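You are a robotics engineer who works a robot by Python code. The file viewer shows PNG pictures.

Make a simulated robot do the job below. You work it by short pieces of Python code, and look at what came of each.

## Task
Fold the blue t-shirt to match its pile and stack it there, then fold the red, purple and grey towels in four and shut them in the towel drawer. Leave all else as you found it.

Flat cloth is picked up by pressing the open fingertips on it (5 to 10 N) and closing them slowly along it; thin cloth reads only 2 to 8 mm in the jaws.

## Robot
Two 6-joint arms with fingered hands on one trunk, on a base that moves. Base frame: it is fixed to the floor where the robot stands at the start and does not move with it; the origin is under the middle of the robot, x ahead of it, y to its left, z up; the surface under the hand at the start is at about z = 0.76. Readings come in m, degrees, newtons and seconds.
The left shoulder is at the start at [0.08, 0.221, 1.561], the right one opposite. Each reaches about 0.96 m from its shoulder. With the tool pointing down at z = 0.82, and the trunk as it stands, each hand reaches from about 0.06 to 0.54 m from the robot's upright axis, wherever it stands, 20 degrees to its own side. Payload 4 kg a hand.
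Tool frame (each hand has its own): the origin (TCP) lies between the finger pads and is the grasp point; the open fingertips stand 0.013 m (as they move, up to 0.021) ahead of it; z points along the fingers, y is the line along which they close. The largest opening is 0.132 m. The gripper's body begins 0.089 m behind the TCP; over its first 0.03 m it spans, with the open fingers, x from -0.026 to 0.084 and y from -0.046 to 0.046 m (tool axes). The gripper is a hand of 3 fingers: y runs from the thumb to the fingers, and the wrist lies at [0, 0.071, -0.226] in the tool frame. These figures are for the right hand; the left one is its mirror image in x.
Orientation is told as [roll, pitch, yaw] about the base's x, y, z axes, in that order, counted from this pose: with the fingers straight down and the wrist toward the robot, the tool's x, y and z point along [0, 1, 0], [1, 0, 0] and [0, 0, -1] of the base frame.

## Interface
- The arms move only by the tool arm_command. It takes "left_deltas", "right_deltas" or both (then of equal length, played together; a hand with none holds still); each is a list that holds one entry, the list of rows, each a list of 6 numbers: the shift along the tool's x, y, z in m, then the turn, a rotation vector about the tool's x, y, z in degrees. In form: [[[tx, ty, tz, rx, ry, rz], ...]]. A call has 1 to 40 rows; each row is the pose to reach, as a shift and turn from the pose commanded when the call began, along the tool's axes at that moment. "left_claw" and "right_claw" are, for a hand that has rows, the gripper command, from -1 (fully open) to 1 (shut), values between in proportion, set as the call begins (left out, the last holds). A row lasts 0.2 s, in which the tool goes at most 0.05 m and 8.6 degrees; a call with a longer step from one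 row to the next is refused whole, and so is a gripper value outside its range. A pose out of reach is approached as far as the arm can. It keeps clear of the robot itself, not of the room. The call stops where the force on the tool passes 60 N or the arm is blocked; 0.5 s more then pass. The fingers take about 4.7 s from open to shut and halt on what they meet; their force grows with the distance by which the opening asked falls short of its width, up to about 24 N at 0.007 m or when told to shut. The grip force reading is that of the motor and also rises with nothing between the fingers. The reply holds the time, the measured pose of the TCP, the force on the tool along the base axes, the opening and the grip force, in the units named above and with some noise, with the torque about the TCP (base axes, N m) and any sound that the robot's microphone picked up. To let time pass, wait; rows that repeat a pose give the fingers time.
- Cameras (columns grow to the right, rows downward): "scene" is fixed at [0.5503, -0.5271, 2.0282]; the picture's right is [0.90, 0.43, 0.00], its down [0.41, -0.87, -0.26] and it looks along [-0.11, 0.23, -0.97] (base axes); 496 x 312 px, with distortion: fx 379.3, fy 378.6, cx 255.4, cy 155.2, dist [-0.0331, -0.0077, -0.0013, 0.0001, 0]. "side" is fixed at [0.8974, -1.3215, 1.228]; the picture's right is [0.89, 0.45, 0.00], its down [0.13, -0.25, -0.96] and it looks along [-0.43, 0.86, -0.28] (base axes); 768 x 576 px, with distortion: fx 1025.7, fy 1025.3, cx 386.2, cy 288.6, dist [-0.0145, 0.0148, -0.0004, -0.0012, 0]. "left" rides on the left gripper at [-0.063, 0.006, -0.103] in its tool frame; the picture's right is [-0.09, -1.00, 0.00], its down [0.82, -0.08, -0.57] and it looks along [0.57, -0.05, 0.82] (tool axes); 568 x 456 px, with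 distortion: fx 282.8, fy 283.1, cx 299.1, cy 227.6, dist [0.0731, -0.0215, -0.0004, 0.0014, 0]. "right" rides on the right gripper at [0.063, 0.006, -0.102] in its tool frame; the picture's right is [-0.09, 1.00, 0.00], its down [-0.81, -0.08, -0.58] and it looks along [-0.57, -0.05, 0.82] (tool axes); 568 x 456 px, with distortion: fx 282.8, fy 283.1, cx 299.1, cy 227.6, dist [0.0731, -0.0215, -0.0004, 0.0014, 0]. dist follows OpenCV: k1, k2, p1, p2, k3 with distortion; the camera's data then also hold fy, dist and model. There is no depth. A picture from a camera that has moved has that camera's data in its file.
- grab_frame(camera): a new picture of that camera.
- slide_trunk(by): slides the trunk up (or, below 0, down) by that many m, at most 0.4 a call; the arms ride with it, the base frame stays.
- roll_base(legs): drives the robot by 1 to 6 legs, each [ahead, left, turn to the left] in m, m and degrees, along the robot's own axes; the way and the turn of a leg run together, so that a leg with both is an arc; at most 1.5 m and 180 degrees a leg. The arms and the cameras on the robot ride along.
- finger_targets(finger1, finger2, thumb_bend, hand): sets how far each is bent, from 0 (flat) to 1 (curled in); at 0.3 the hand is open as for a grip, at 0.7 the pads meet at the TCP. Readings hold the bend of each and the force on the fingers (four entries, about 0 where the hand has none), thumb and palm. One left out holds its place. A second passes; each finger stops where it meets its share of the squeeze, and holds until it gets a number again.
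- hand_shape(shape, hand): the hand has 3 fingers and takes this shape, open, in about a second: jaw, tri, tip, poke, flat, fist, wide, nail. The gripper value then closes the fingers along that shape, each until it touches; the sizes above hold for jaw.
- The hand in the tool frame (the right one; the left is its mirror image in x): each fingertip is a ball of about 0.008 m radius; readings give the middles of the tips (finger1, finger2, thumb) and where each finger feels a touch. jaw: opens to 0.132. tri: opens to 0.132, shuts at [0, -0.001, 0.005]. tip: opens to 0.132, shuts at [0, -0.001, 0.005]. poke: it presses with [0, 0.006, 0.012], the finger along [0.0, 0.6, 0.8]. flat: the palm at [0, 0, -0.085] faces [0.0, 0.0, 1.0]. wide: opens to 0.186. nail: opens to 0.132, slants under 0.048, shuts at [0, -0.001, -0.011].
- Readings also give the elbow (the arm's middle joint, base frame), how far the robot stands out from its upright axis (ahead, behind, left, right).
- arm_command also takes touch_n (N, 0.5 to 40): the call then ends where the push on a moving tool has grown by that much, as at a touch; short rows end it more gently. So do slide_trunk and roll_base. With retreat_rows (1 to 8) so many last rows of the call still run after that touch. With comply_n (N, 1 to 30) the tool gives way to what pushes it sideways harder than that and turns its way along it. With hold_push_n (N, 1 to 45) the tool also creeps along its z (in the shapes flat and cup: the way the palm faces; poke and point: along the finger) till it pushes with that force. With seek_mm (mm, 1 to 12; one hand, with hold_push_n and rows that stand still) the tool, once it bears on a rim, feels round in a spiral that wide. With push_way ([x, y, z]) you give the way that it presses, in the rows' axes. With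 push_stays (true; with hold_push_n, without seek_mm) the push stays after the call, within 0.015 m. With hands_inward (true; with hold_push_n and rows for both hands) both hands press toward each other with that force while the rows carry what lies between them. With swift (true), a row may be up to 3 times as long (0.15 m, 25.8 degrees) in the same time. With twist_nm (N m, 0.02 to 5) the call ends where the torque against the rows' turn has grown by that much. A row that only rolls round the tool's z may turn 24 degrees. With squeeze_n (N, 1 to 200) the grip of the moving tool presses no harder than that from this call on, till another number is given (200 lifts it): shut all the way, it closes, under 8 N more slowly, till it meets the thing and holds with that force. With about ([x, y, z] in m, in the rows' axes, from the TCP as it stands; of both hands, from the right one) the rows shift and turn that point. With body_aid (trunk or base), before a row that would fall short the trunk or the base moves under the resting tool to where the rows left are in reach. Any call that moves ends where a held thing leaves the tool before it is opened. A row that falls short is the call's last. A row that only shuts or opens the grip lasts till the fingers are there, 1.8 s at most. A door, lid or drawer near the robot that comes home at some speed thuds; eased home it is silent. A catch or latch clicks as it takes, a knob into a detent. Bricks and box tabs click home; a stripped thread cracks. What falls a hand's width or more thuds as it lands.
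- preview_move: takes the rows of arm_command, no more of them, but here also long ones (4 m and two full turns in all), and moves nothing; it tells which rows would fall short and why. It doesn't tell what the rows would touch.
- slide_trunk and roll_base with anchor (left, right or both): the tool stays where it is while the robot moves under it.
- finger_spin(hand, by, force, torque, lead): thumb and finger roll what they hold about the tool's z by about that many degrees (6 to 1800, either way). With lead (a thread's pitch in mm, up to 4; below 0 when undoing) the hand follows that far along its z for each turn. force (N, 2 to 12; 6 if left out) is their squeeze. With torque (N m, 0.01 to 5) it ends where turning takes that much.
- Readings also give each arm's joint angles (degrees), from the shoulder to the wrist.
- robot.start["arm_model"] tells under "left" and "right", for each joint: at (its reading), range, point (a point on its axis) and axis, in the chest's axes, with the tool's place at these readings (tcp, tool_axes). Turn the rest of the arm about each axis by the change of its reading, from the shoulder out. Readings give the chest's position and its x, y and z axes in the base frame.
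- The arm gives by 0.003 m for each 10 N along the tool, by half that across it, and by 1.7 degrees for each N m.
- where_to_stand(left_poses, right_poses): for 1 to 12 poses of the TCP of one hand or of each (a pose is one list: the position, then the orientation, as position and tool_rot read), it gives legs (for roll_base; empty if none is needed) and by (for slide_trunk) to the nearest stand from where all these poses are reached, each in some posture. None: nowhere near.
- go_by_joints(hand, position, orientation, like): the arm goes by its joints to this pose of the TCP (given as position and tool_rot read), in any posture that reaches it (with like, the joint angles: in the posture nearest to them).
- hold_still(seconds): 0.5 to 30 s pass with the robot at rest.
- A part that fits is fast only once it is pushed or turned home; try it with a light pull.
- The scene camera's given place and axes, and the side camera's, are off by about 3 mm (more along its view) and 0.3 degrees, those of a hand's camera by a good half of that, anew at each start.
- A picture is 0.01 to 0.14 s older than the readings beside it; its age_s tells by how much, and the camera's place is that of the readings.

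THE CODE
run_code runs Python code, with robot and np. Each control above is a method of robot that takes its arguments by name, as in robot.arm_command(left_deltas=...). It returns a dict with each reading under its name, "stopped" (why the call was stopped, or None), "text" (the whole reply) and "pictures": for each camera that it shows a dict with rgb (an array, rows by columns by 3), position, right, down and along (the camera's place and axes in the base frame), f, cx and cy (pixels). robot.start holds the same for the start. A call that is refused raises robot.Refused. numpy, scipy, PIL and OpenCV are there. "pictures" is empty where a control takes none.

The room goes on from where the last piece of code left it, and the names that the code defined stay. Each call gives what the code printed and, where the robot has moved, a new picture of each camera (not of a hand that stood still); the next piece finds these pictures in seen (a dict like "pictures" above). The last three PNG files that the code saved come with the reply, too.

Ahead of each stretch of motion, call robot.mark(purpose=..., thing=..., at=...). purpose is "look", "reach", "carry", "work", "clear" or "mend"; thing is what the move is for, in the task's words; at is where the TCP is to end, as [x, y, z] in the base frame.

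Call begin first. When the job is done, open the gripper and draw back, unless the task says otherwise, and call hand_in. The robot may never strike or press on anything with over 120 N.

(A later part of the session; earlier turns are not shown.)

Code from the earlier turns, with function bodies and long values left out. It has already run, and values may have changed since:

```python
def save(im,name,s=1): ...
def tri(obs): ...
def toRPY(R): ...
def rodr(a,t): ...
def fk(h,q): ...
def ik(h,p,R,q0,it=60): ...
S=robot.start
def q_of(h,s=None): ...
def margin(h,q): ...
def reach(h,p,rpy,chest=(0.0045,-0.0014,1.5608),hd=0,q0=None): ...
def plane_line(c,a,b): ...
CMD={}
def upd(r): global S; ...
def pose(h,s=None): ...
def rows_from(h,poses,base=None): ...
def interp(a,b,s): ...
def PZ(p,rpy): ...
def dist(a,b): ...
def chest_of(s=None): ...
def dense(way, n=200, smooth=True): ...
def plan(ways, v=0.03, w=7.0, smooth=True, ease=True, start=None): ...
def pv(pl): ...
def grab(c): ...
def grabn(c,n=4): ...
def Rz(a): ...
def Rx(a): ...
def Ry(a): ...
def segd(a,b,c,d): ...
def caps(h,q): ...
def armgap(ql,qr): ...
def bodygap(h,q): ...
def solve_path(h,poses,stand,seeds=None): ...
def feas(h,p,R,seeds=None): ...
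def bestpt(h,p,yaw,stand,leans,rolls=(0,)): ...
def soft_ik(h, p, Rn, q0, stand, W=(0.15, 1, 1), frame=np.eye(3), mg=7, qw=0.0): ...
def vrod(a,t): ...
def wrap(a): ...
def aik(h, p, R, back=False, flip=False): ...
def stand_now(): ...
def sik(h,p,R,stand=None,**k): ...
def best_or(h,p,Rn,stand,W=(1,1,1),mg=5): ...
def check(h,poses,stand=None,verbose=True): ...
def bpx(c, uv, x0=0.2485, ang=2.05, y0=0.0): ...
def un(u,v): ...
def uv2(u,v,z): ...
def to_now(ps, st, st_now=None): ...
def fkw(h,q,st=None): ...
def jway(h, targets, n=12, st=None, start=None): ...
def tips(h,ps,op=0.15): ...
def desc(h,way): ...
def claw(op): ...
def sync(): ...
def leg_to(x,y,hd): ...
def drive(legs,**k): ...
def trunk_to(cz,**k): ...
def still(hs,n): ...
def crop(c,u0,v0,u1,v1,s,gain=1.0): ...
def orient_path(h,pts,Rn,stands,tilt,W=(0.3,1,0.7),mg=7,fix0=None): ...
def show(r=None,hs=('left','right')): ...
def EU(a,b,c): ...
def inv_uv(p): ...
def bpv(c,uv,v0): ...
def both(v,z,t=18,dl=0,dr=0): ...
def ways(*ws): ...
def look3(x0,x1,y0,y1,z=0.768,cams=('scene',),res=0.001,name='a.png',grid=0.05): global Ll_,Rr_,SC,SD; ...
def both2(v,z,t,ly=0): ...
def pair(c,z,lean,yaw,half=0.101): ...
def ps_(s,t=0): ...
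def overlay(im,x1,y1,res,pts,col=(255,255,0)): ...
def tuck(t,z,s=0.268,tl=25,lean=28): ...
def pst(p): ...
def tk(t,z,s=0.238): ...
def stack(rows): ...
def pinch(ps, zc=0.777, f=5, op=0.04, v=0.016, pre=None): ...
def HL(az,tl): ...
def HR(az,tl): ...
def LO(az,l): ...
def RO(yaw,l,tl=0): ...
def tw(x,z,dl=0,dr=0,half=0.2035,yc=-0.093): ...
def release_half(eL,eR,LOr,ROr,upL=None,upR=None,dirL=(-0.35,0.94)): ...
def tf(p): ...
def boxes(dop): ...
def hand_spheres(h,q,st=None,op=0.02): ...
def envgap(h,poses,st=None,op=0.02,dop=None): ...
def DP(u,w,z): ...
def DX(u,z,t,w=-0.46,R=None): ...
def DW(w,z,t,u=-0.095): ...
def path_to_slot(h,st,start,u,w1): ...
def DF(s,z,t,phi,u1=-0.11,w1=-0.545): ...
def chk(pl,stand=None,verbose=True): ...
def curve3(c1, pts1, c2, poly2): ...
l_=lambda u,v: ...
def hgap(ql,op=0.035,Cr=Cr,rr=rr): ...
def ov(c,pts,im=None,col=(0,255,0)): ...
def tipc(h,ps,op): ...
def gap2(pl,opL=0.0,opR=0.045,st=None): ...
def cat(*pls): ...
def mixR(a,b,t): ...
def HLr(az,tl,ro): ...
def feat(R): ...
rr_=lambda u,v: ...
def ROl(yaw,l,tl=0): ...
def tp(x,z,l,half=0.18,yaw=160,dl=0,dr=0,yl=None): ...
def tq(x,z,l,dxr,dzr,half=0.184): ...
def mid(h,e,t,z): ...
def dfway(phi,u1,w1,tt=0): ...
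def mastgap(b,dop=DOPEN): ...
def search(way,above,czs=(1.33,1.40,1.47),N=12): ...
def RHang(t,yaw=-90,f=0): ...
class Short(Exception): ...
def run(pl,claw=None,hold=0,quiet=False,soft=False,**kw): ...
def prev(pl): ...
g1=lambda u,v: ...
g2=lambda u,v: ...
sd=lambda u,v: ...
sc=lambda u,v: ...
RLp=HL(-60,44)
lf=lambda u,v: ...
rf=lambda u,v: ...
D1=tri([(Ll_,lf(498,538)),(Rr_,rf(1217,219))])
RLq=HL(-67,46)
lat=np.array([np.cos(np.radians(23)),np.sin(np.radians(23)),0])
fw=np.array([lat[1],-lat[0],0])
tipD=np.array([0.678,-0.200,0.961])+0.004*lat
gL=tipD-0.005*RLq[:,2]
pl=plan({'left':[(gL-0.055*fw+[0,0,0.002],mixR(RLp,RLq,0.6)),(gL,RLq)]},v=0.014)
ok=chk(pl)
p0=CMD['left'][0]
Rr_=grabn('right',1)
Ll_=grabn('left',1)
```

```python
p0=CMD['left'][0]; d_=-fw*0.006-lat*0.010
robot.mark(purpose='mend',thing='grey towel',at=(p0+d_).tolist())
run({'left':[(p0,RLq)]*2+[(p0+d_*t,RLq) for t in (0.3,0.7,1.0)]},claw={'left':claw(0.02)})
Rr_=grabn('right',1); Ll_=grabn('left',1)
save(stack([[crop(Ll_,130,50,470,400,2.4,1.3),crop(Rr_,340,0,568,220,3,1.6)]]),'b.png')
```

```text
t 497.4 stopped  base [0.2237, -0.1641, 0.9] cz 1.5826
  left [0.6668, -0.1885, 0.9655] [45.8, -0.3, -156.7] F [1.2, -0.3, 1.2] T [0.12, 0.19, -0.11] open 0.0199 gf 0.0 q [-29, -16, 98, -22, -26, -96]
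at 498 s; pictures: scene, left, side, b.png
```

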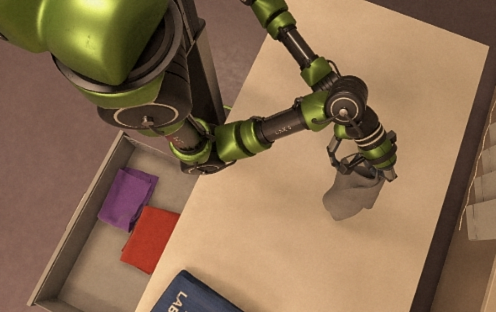

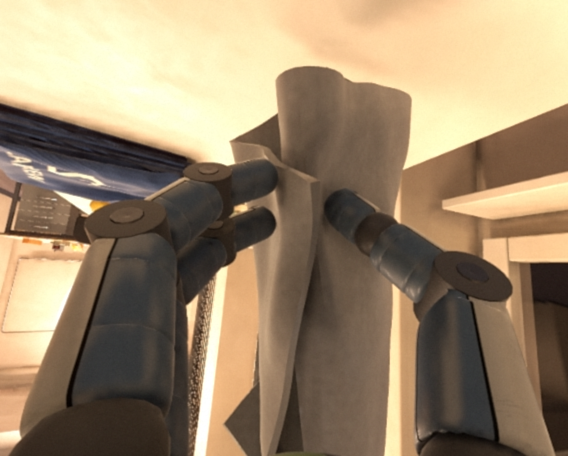

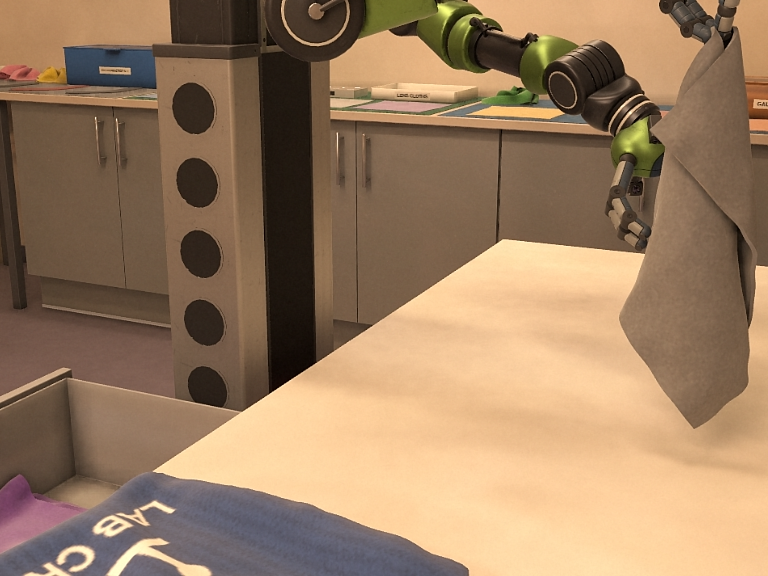

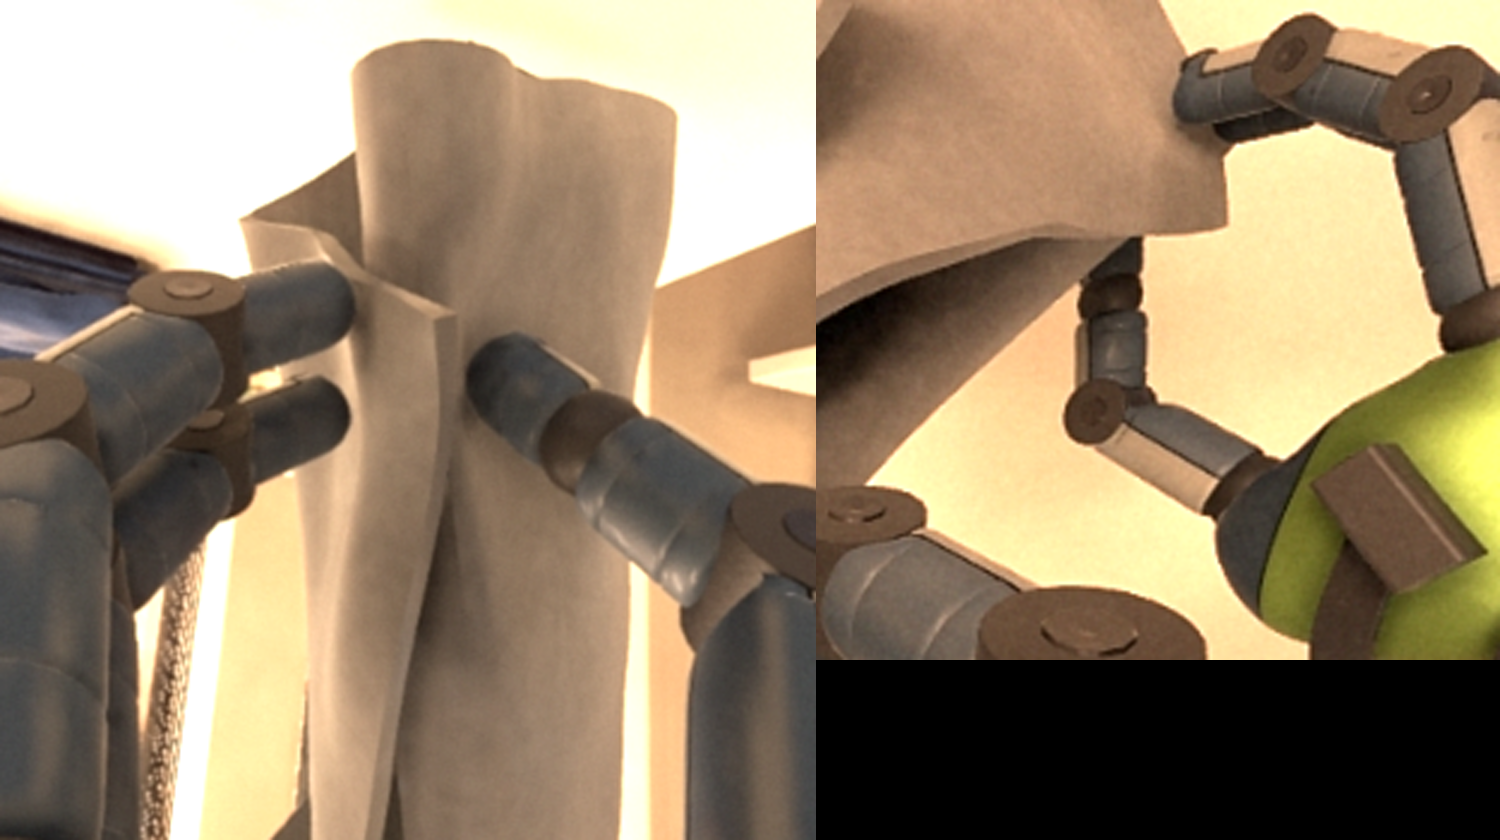

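```python
p0=CMD['left'][0]; d_=-fw*0.004+lat*0.007
run({'left':[(p0+d_*t-fw*0.0*t,RLq) for t in (0.45,0.8,1.0,1.0,1.0)]},claw={'left':1})
Rr_=grabn('right',1); Ll_=grabn('left',1)
save(stack([[crop(Ll_,130,50,470,400,2.4,1.3),crop(Rr_,340,0,568,220,3,1.6)]]),'b.png'); print(S['left_fingertips'])
```

```text
t 499.7 stopped  base [0.2237, -0.1641, 0.9] cz 1.5826
  left [0.6718, -0.1826, 0.9654] [45.8, -0.3, -156.7] F [1.2, -1.2, 0.8] T [0.11, 0.12, -0.06] open 0.0 gf 24.0 q [-28, -16, 98, -19, -25, -99]
[[-0.0116, 0.0064, 0.0063], [0.0124, 0.0062, 0.0066], [-0.0002, -0.013, 0.0053]]
at 500 s; pictures: scene, left, side, b.png
```

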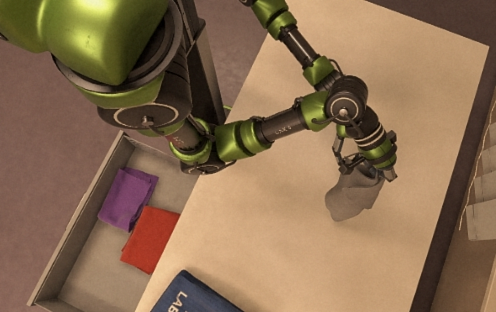

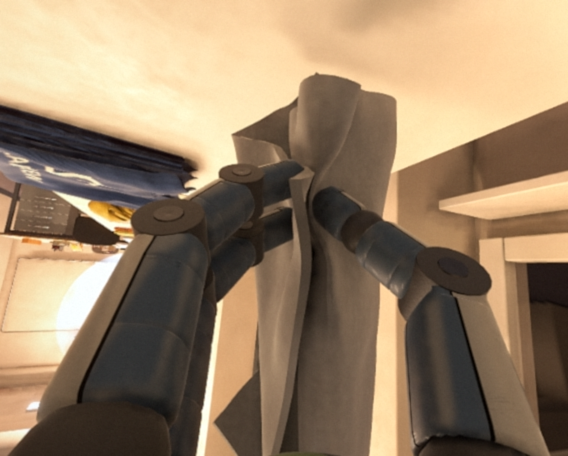

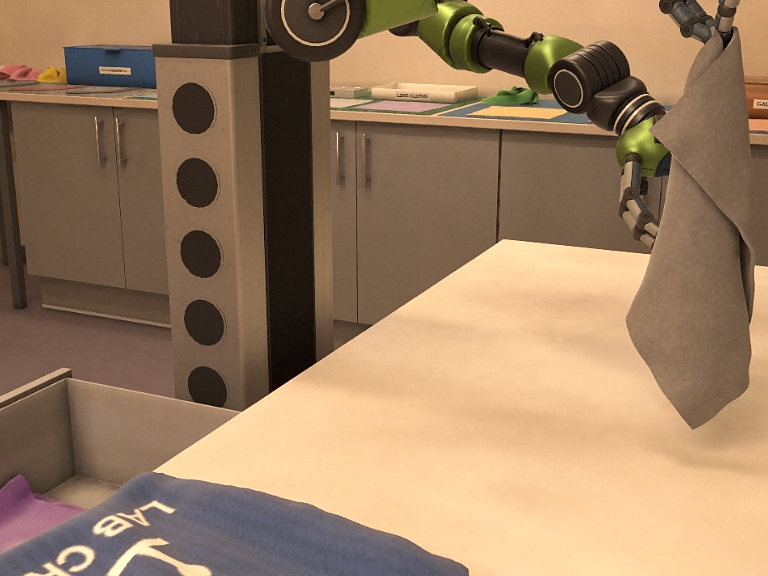

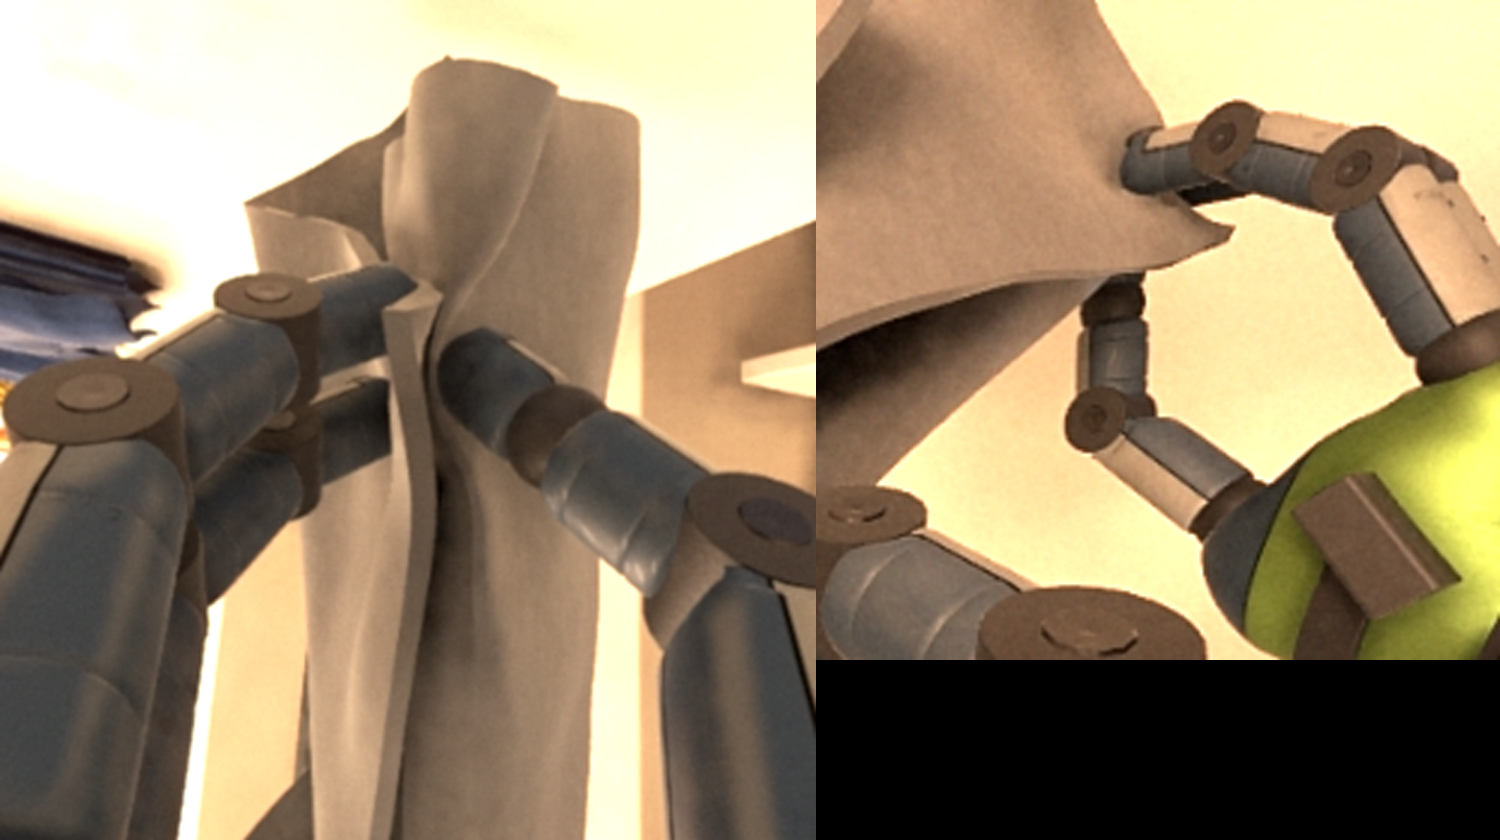

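```python
print(S['right_fingertips'])
p0=CMD['left'][0]; p1=p0+np.array([-0.04,-0.010,0.0])
robot.mark(purpose='mend',thing='grey towel',at=p1.tolist())
pl=plan({'left':[(p1,RLq)]},v=0.014); 
if chk(pl):
    run(pl,quiet=True)
    run(still(['left'],4),claw={'left':claw(0.016)})
    Rr_=grabn('right',1); Ll_=grabn('left',1)
    save(stack([[crop(Ll_,130,50,470,400,2.4,1.3),crop(Rr_,340,0,568,220,3,1.6)]]),'b.png')
```

```text
[[0.0116, 0.0036, 0.0046], [-0.0122, 0.008, 0.004], [0.0001, -0.0028, 0.0026]]
left margin 46.0 (row 4/5) jump 3.8 body 0.12 worst q [-34. -20. 100. -30. -26. -86.] end [-34. -20. 100. -30. -26. -86.]
  arm gap 0.134 body 0.119 first step 1
t 503.3 stopped  base [0.2237, -0.1641, 0.9] cz 1.5826
  left [0.6318, -0.1919, 0.9655] [46.1, -0.1, -156.9] F [1.6, -1.1, 0.7] T [0.17, 0.19, -0.1] open 0.0172 gf 0.1 q [-34, -21, 101, -30, -26, -86]
at 504 s; pictures: scene, left, side, b.png
```

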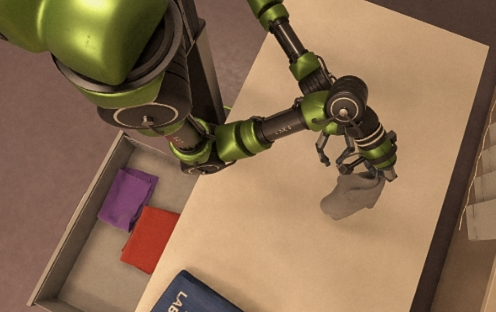

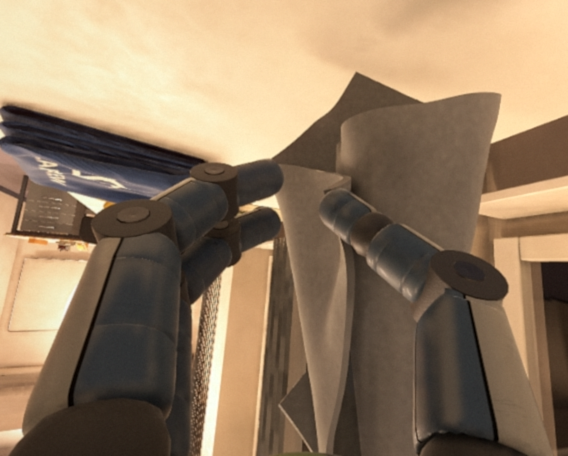

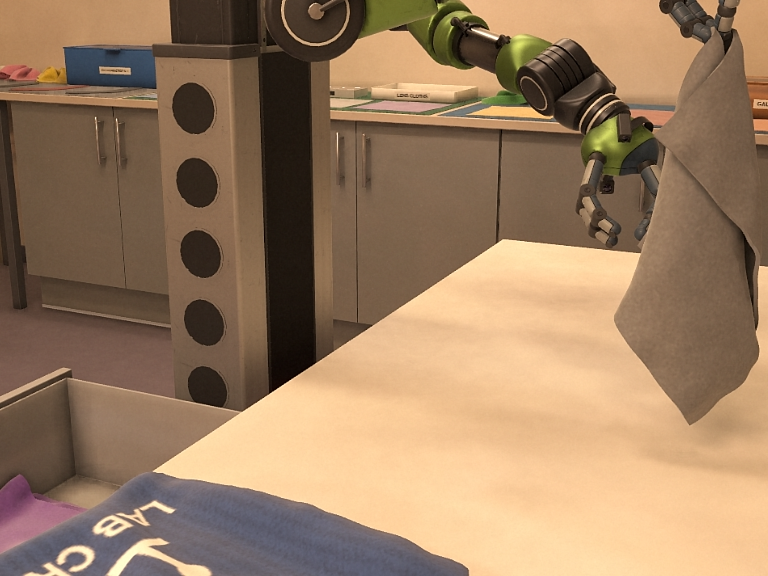

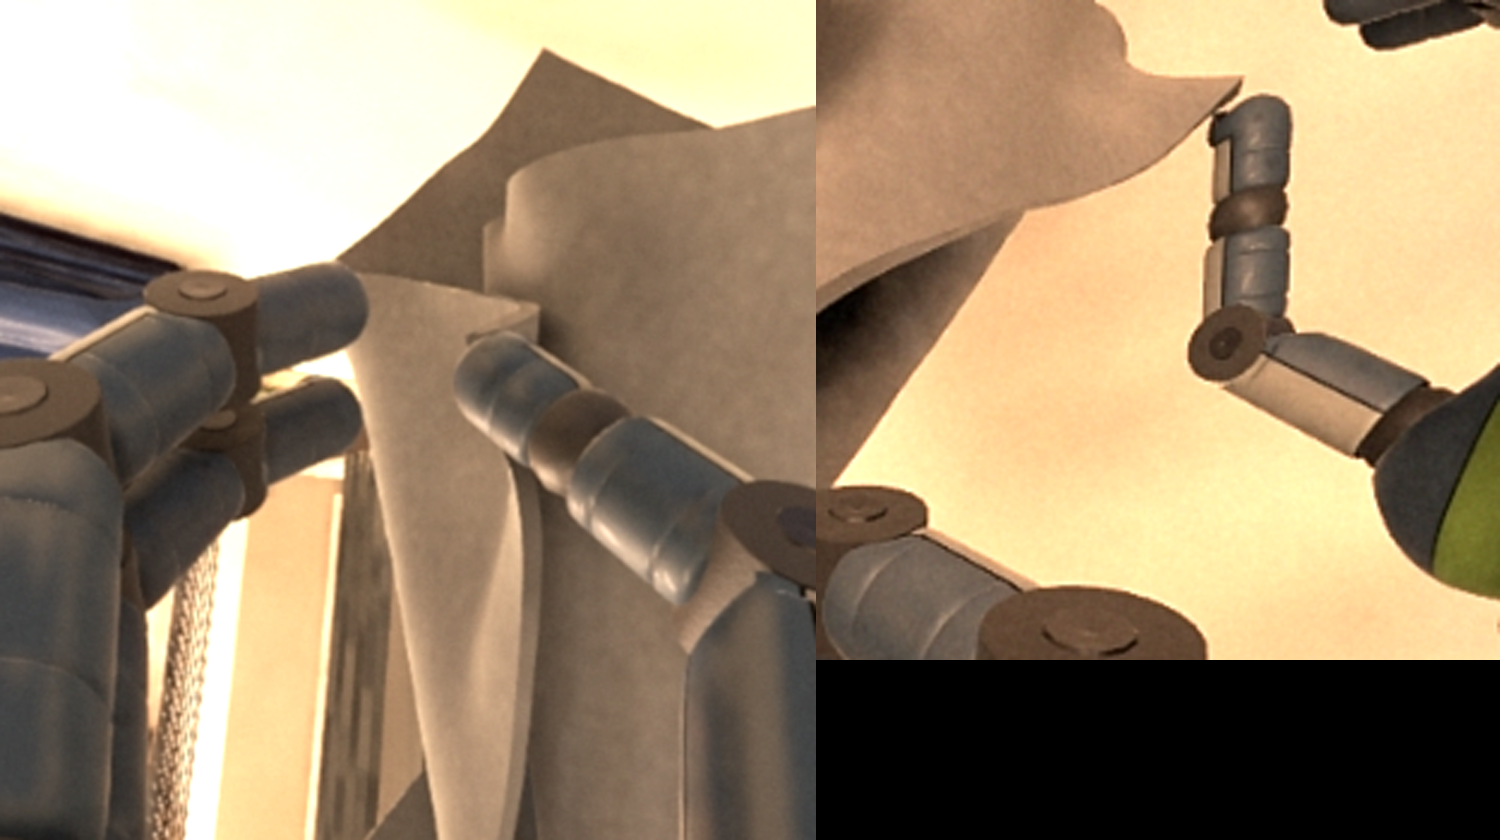

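```python
pR_,RR_=CMD['right']; RRn=Rz(30)@RR_
pLb=CMD['left'][0]-0.045*fw+[0.008,0,0]
pl=plan({'right':[(pR_,RRn)],'left':[(pLb,RLq)]},v=0.012,w=5); ok=chk(pl); prev(pl)
if ok:
    robot.mark(purpose='mend',thing='grey towel',at=pLb.tolist())
    run(pl,claw={'left':claw(0.036)},hold=3)
    SD=grab('side'); Rr_=grabn('right',1); Ll_=grabn('left',1)
    save(stack([[crop(Ll_,130,50,470,400,2.4,1.3),crop(Rr_,300,0,568,260,2.6,1.6)]]),'b.png')
```

```text
right margin 13.7 (row 7/8) jump 5.6 body 0.12 worst q [ -20.   -8.  133.  -12.  -67. -156.] end [ -20.   -8.  133.  -12.  -67. -156.]
left margin 41.9 (row 7/8) jump 2.7 body 0.12 worst q [ -26.  -24.  103.  -17.  -22. -102.] end [ -26.  -24.  103.  -17.  -22. -102.]
  arm gap 0.148 body 0.116 first step 3
preview: every row is in reach
left fingertips at the last pose, as now bent (base frame): [[0.605, -0.153, 0.953], [0.612, -0.168, 0.97], [0.639, -0.147, 0.962]]
right fingertips at the last pose, as now bent (base frame): [[0.719, -0.25, 1.182], [0.714, -0.227, 1.186], [0.724, -0.239, 1.189]]
t 509.3 stopped  base [0.2237, -0.1641, 0.9] cz 1.5826
  right [0.7213, -0.2392, 1.191] [-11.5, 19.0, 178.0] F [0.3, 0.3, -0.7] T [-0.01, 0.05, -0.06] open 0.0 gf 24.1 q [-21, -7, 134, -13, -67, -156]
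  left [0.6224, -0.1508, 0.9652] [46.1, 0.0, -156.9] F [1.2, -1.2, 0.9] T [0.19, 0.16, -0.05] open 0.0363 gf 0.1 q [-26, -25, 104, -17, -22, -102]
at 510 s; pictures: scene, right, left, side, b.png
```

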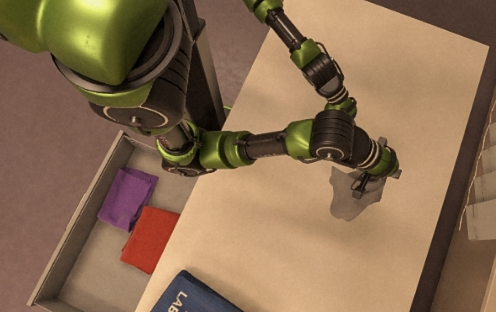

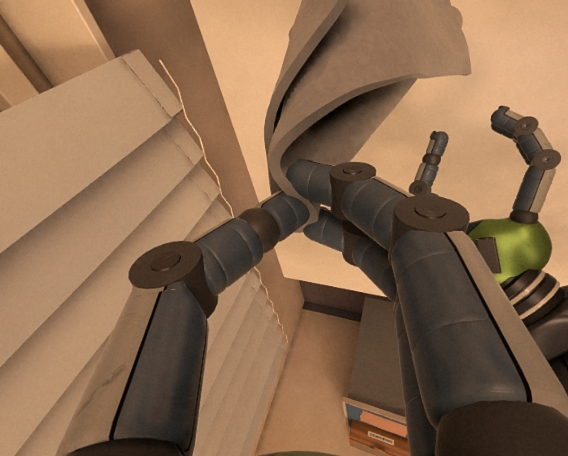

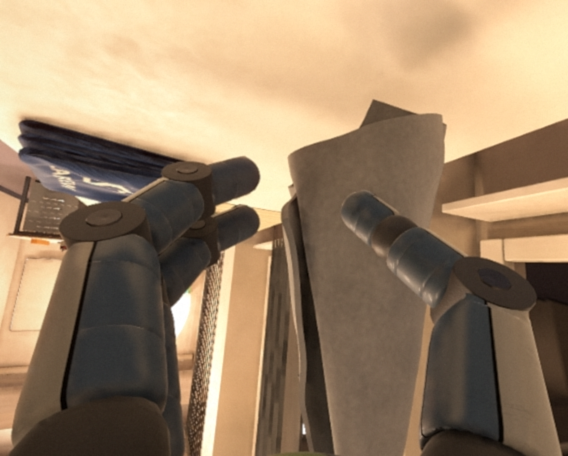

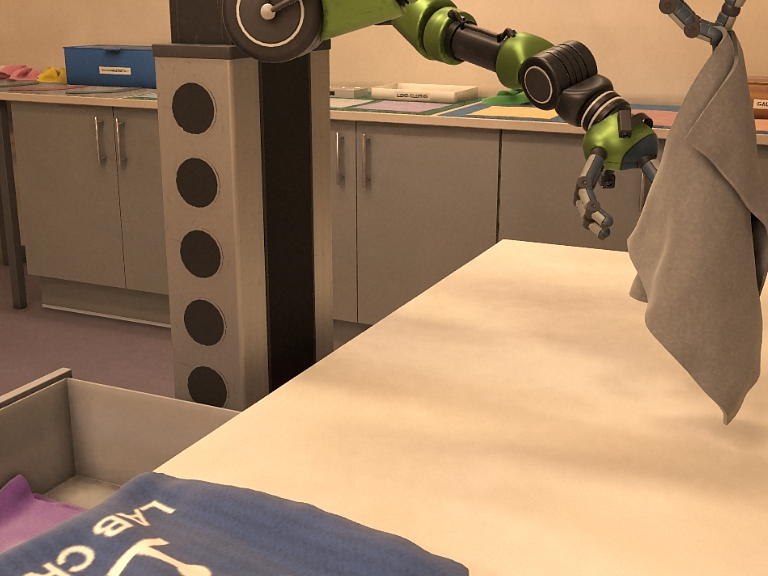

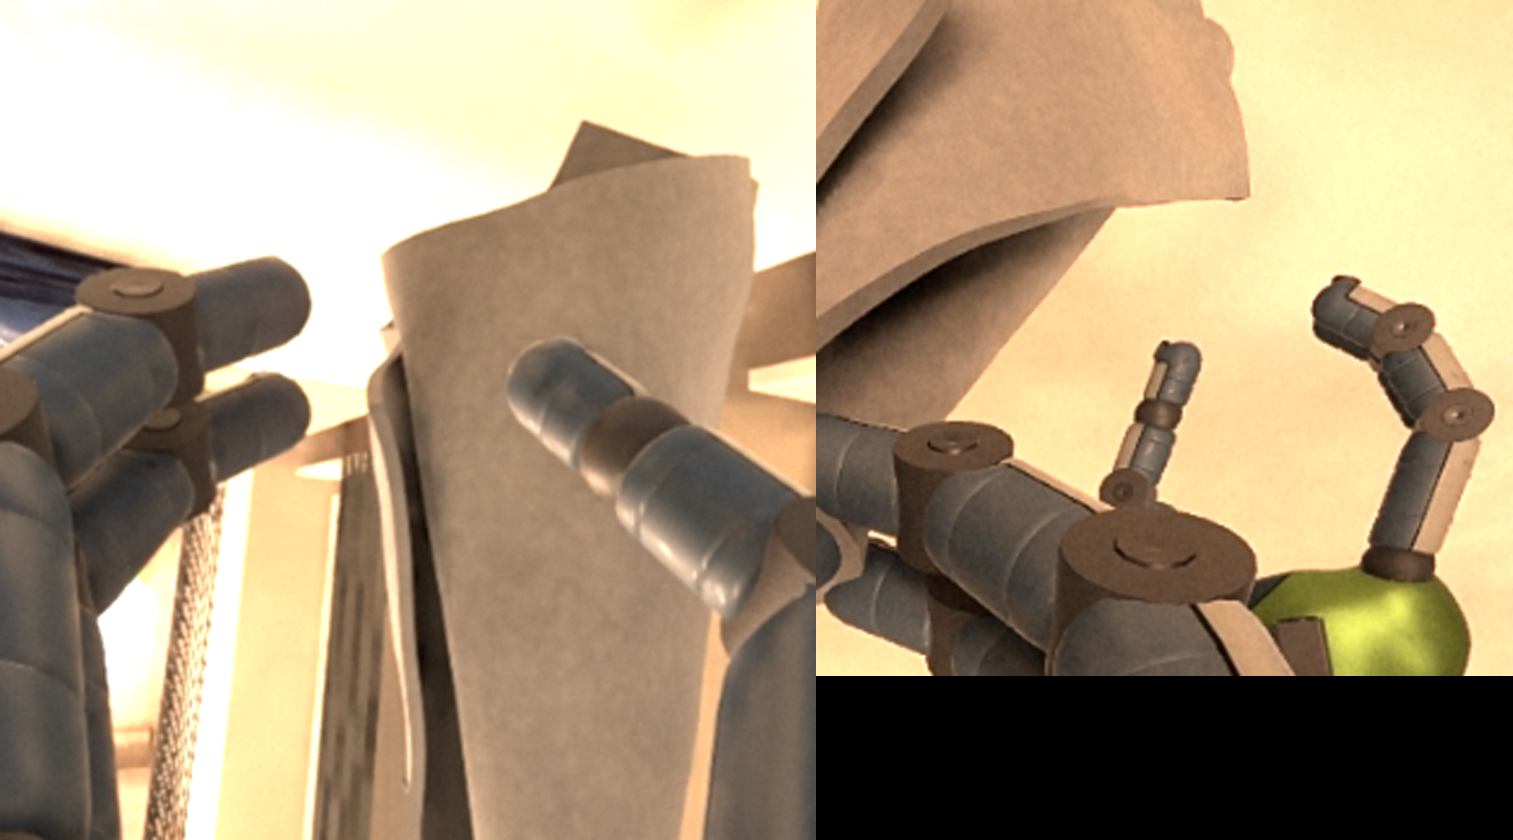

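```python
SD=grabn('side',1); Rr_=grabn('right',1); Ll_=grabn('left',1)
save(stack([[crop(Ll_,240,130,360,330,5,1.4),crop(Rr_,380,0,520,140,5,1.6)],[crop(SD,590,190,690,330,4,1.5)]]),'b.png')
```

```text
at 512 s; pictures: b.png
```

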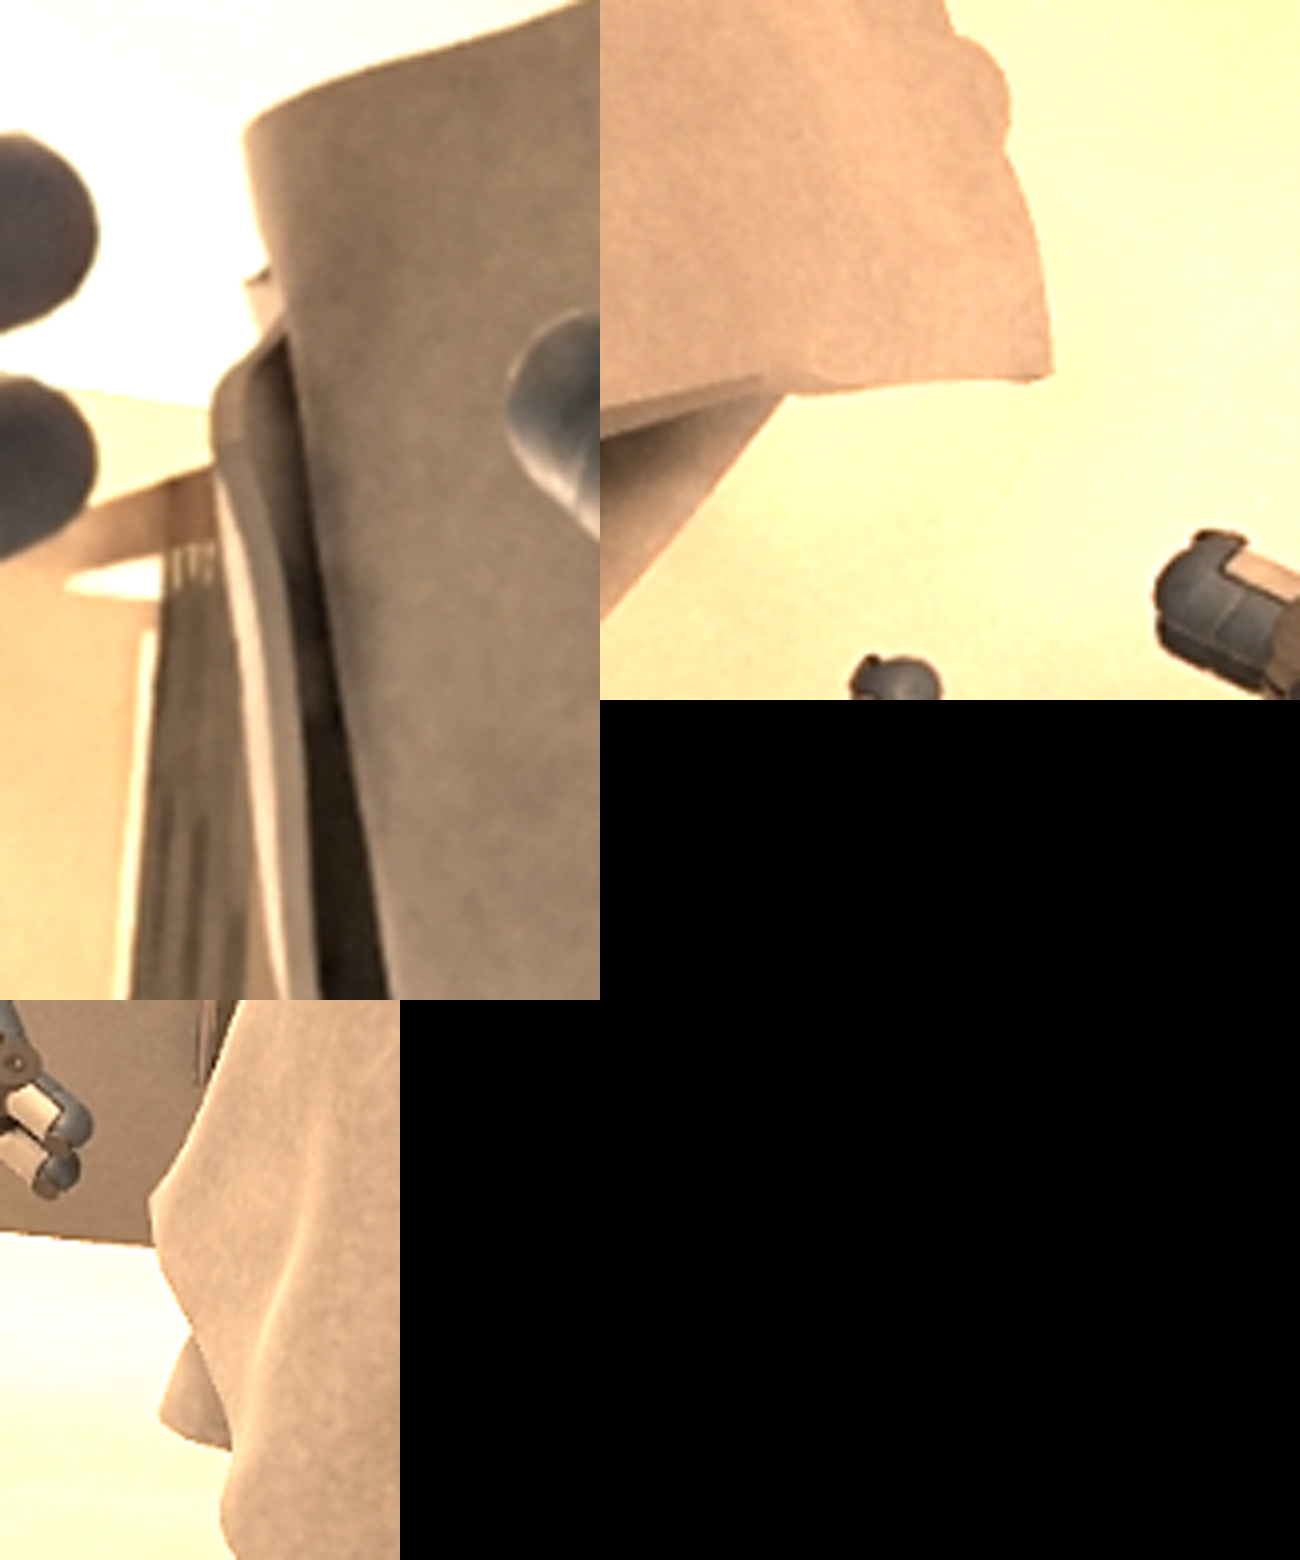

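```python
import inspect
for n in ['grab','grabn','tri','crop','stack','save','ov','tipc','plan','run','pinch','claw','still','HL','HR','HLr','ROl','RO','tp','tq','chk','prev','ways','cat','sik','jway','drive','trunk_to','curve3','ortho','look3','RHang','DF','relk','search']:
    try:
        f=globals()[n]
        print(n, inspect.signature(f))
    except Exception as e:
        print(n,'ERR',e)
Ll_=grabn('left',4); Rr_=grabn('right',4); SD=grabn('side',4); SC=grabn('scene',4)
from PIL import Image
Image.fromarray(Ll_['rgb']).resize((1136,912),Image.BICUBIC).save('a.png')
Image.fromarray(Rr_['rgb']).resize((1136,912),Image.BICUBIC).save('b.png')
Image.fromarray(SD['rgb']).save('c.png')
```

```text
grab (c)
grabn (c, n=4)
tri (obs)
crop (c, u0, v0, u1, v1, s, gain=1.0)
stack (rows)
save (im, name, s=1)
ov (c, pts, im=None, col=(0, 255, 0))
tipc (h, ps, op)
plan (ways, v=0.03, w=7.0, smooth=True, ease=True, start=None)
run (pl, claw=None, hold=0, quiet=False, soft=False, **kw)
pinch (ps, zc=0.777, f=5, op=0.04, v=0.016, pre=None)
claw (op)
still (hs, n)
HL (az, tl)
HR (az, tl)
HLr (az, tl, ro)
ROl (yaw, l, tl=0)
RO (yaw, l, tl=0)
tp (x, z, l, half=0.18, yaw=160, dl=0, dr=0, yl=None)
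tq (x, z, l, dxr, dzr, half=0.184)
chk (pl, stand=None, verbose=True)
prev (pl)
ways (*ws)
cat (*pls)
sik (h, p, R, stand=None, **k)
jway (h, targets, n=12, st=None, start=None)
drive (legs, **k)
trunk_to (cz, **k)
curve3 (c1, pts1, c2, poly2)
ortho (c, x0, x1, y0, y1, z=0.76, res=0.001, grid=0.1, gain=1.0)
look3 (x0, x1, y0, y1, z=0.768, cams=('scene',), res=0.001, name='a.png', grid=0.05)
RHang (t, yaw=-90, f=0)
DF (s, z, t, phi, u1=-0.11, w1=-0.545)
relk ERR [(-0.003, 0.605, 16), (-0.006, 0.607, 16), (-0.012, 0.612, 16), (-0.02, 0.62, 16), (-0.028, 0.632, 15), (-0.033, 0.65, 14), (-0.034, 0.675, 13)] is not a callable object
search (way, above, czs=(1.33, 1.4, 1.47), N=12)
at 512 s; pictures: a.png, b.png, c.png
```

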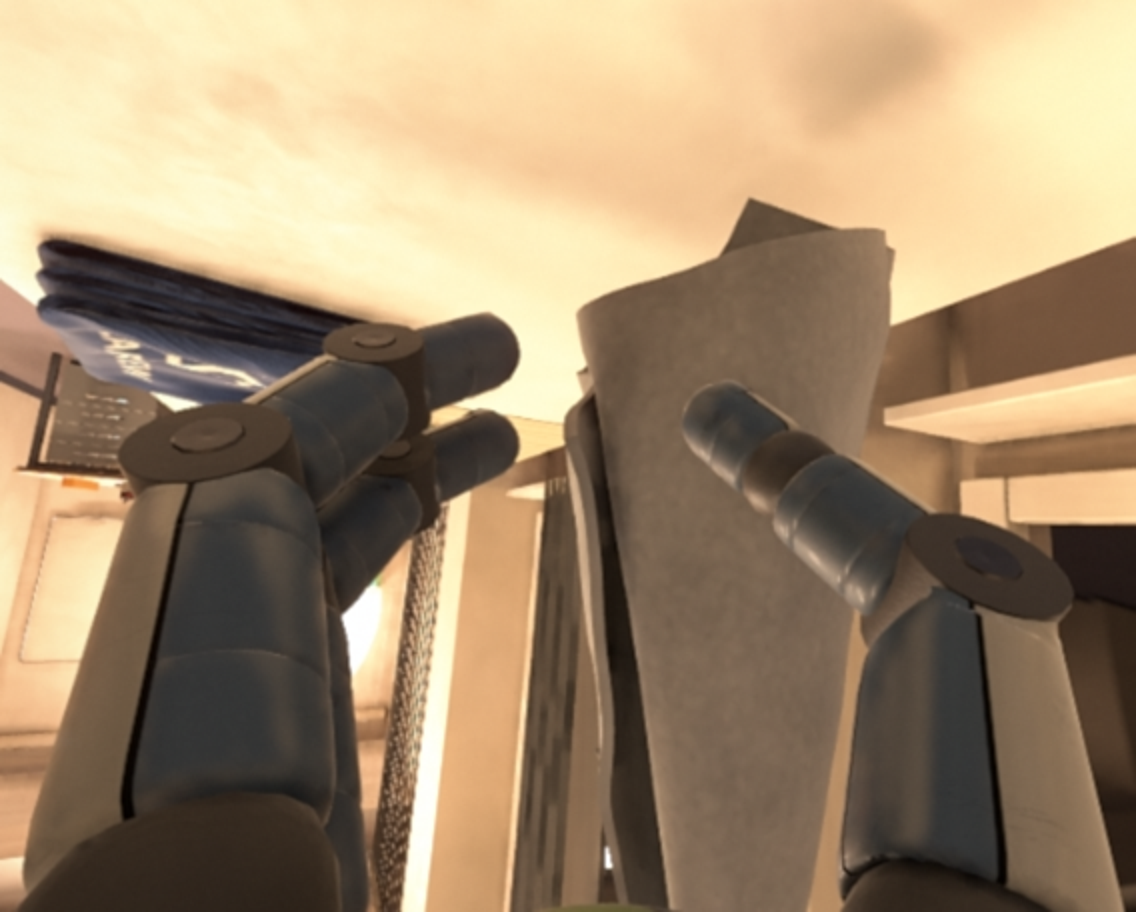

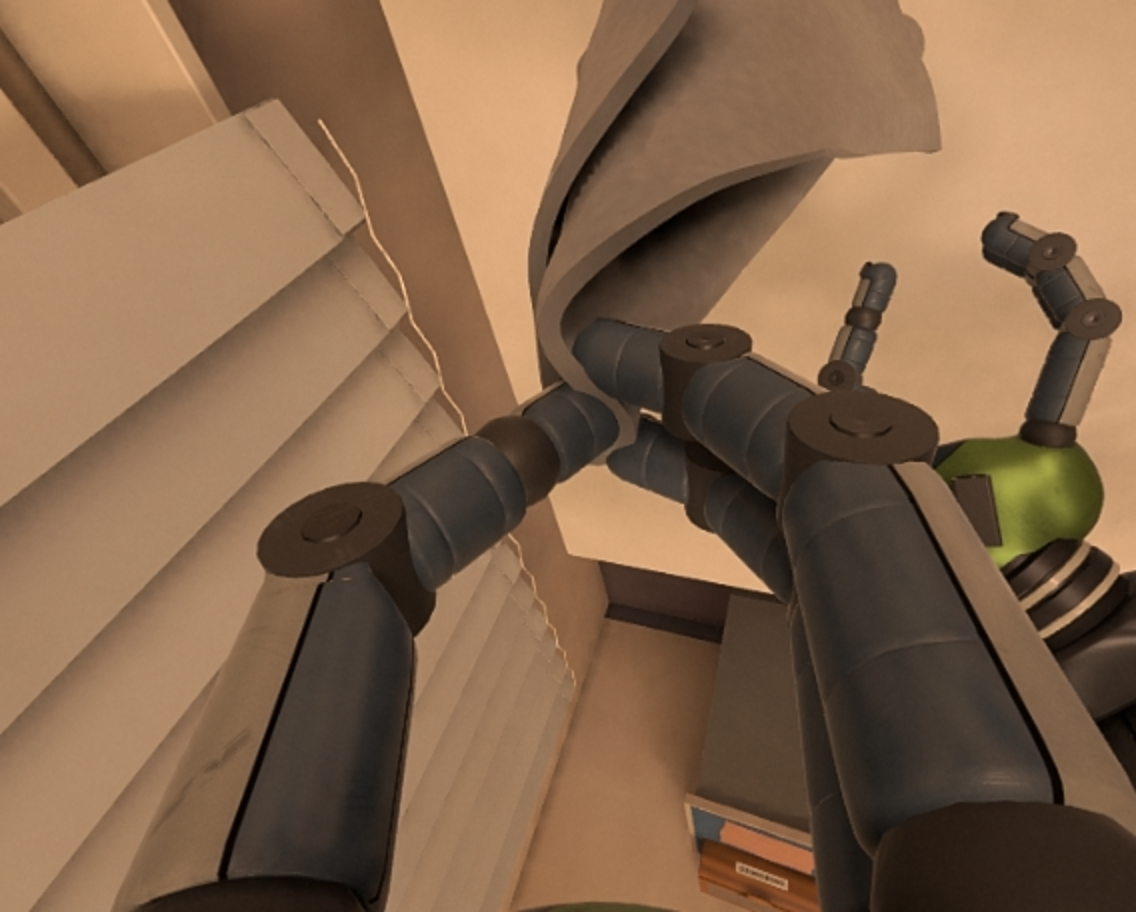

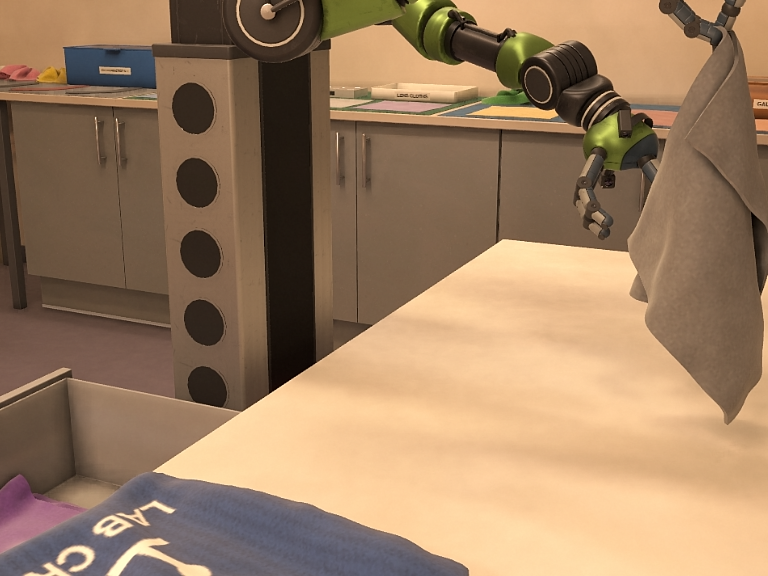

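```python
print(tri([(Ll_,(285.5,218)),(Rr_,(470.6,74.6)),(SD,(627.5,240))]))
print(tri([(Ll_,(285.5,218)),(Rr_,(470.6,74.6))]))
print(tri([(SD,(627.5,240)),(Rr_,(470.6,74.6))]))
im=stack([[crop(Ll_,250,140,370,330,5),crop(SD,600,170,720,360,5),crop(Rr_,380,0,500,190,5)]])
save(im,'a.png')
print(S['left_fingertips'],S['right_fingertips'])
```

```text
(array([ 0.6391, -0.2052,  0.9587]), [0.0013825130090557517, 0.002079331840046746, 0.0011803779723033685])
(array([ 0.6387, -0.2053,  0.958 ]), [0.001625746644279424, 0.0016257466442795097])
(array([ 0.6389, -0.2064,  0.9599]), [0.0014014335864892282, 0.0014014335864890742])
[[-0.0125, 0.0259, 0.006], [0.0118, 0.0257, 0.0052], [-0.0009, -0.0265, 0.0038]] [[0.0116, 0.0036, 0.0046], [-0.0122, 0.008, 0.004], [0.0004, -0.0032, 0.0023]]
at 512 s; pictures: a.png
```

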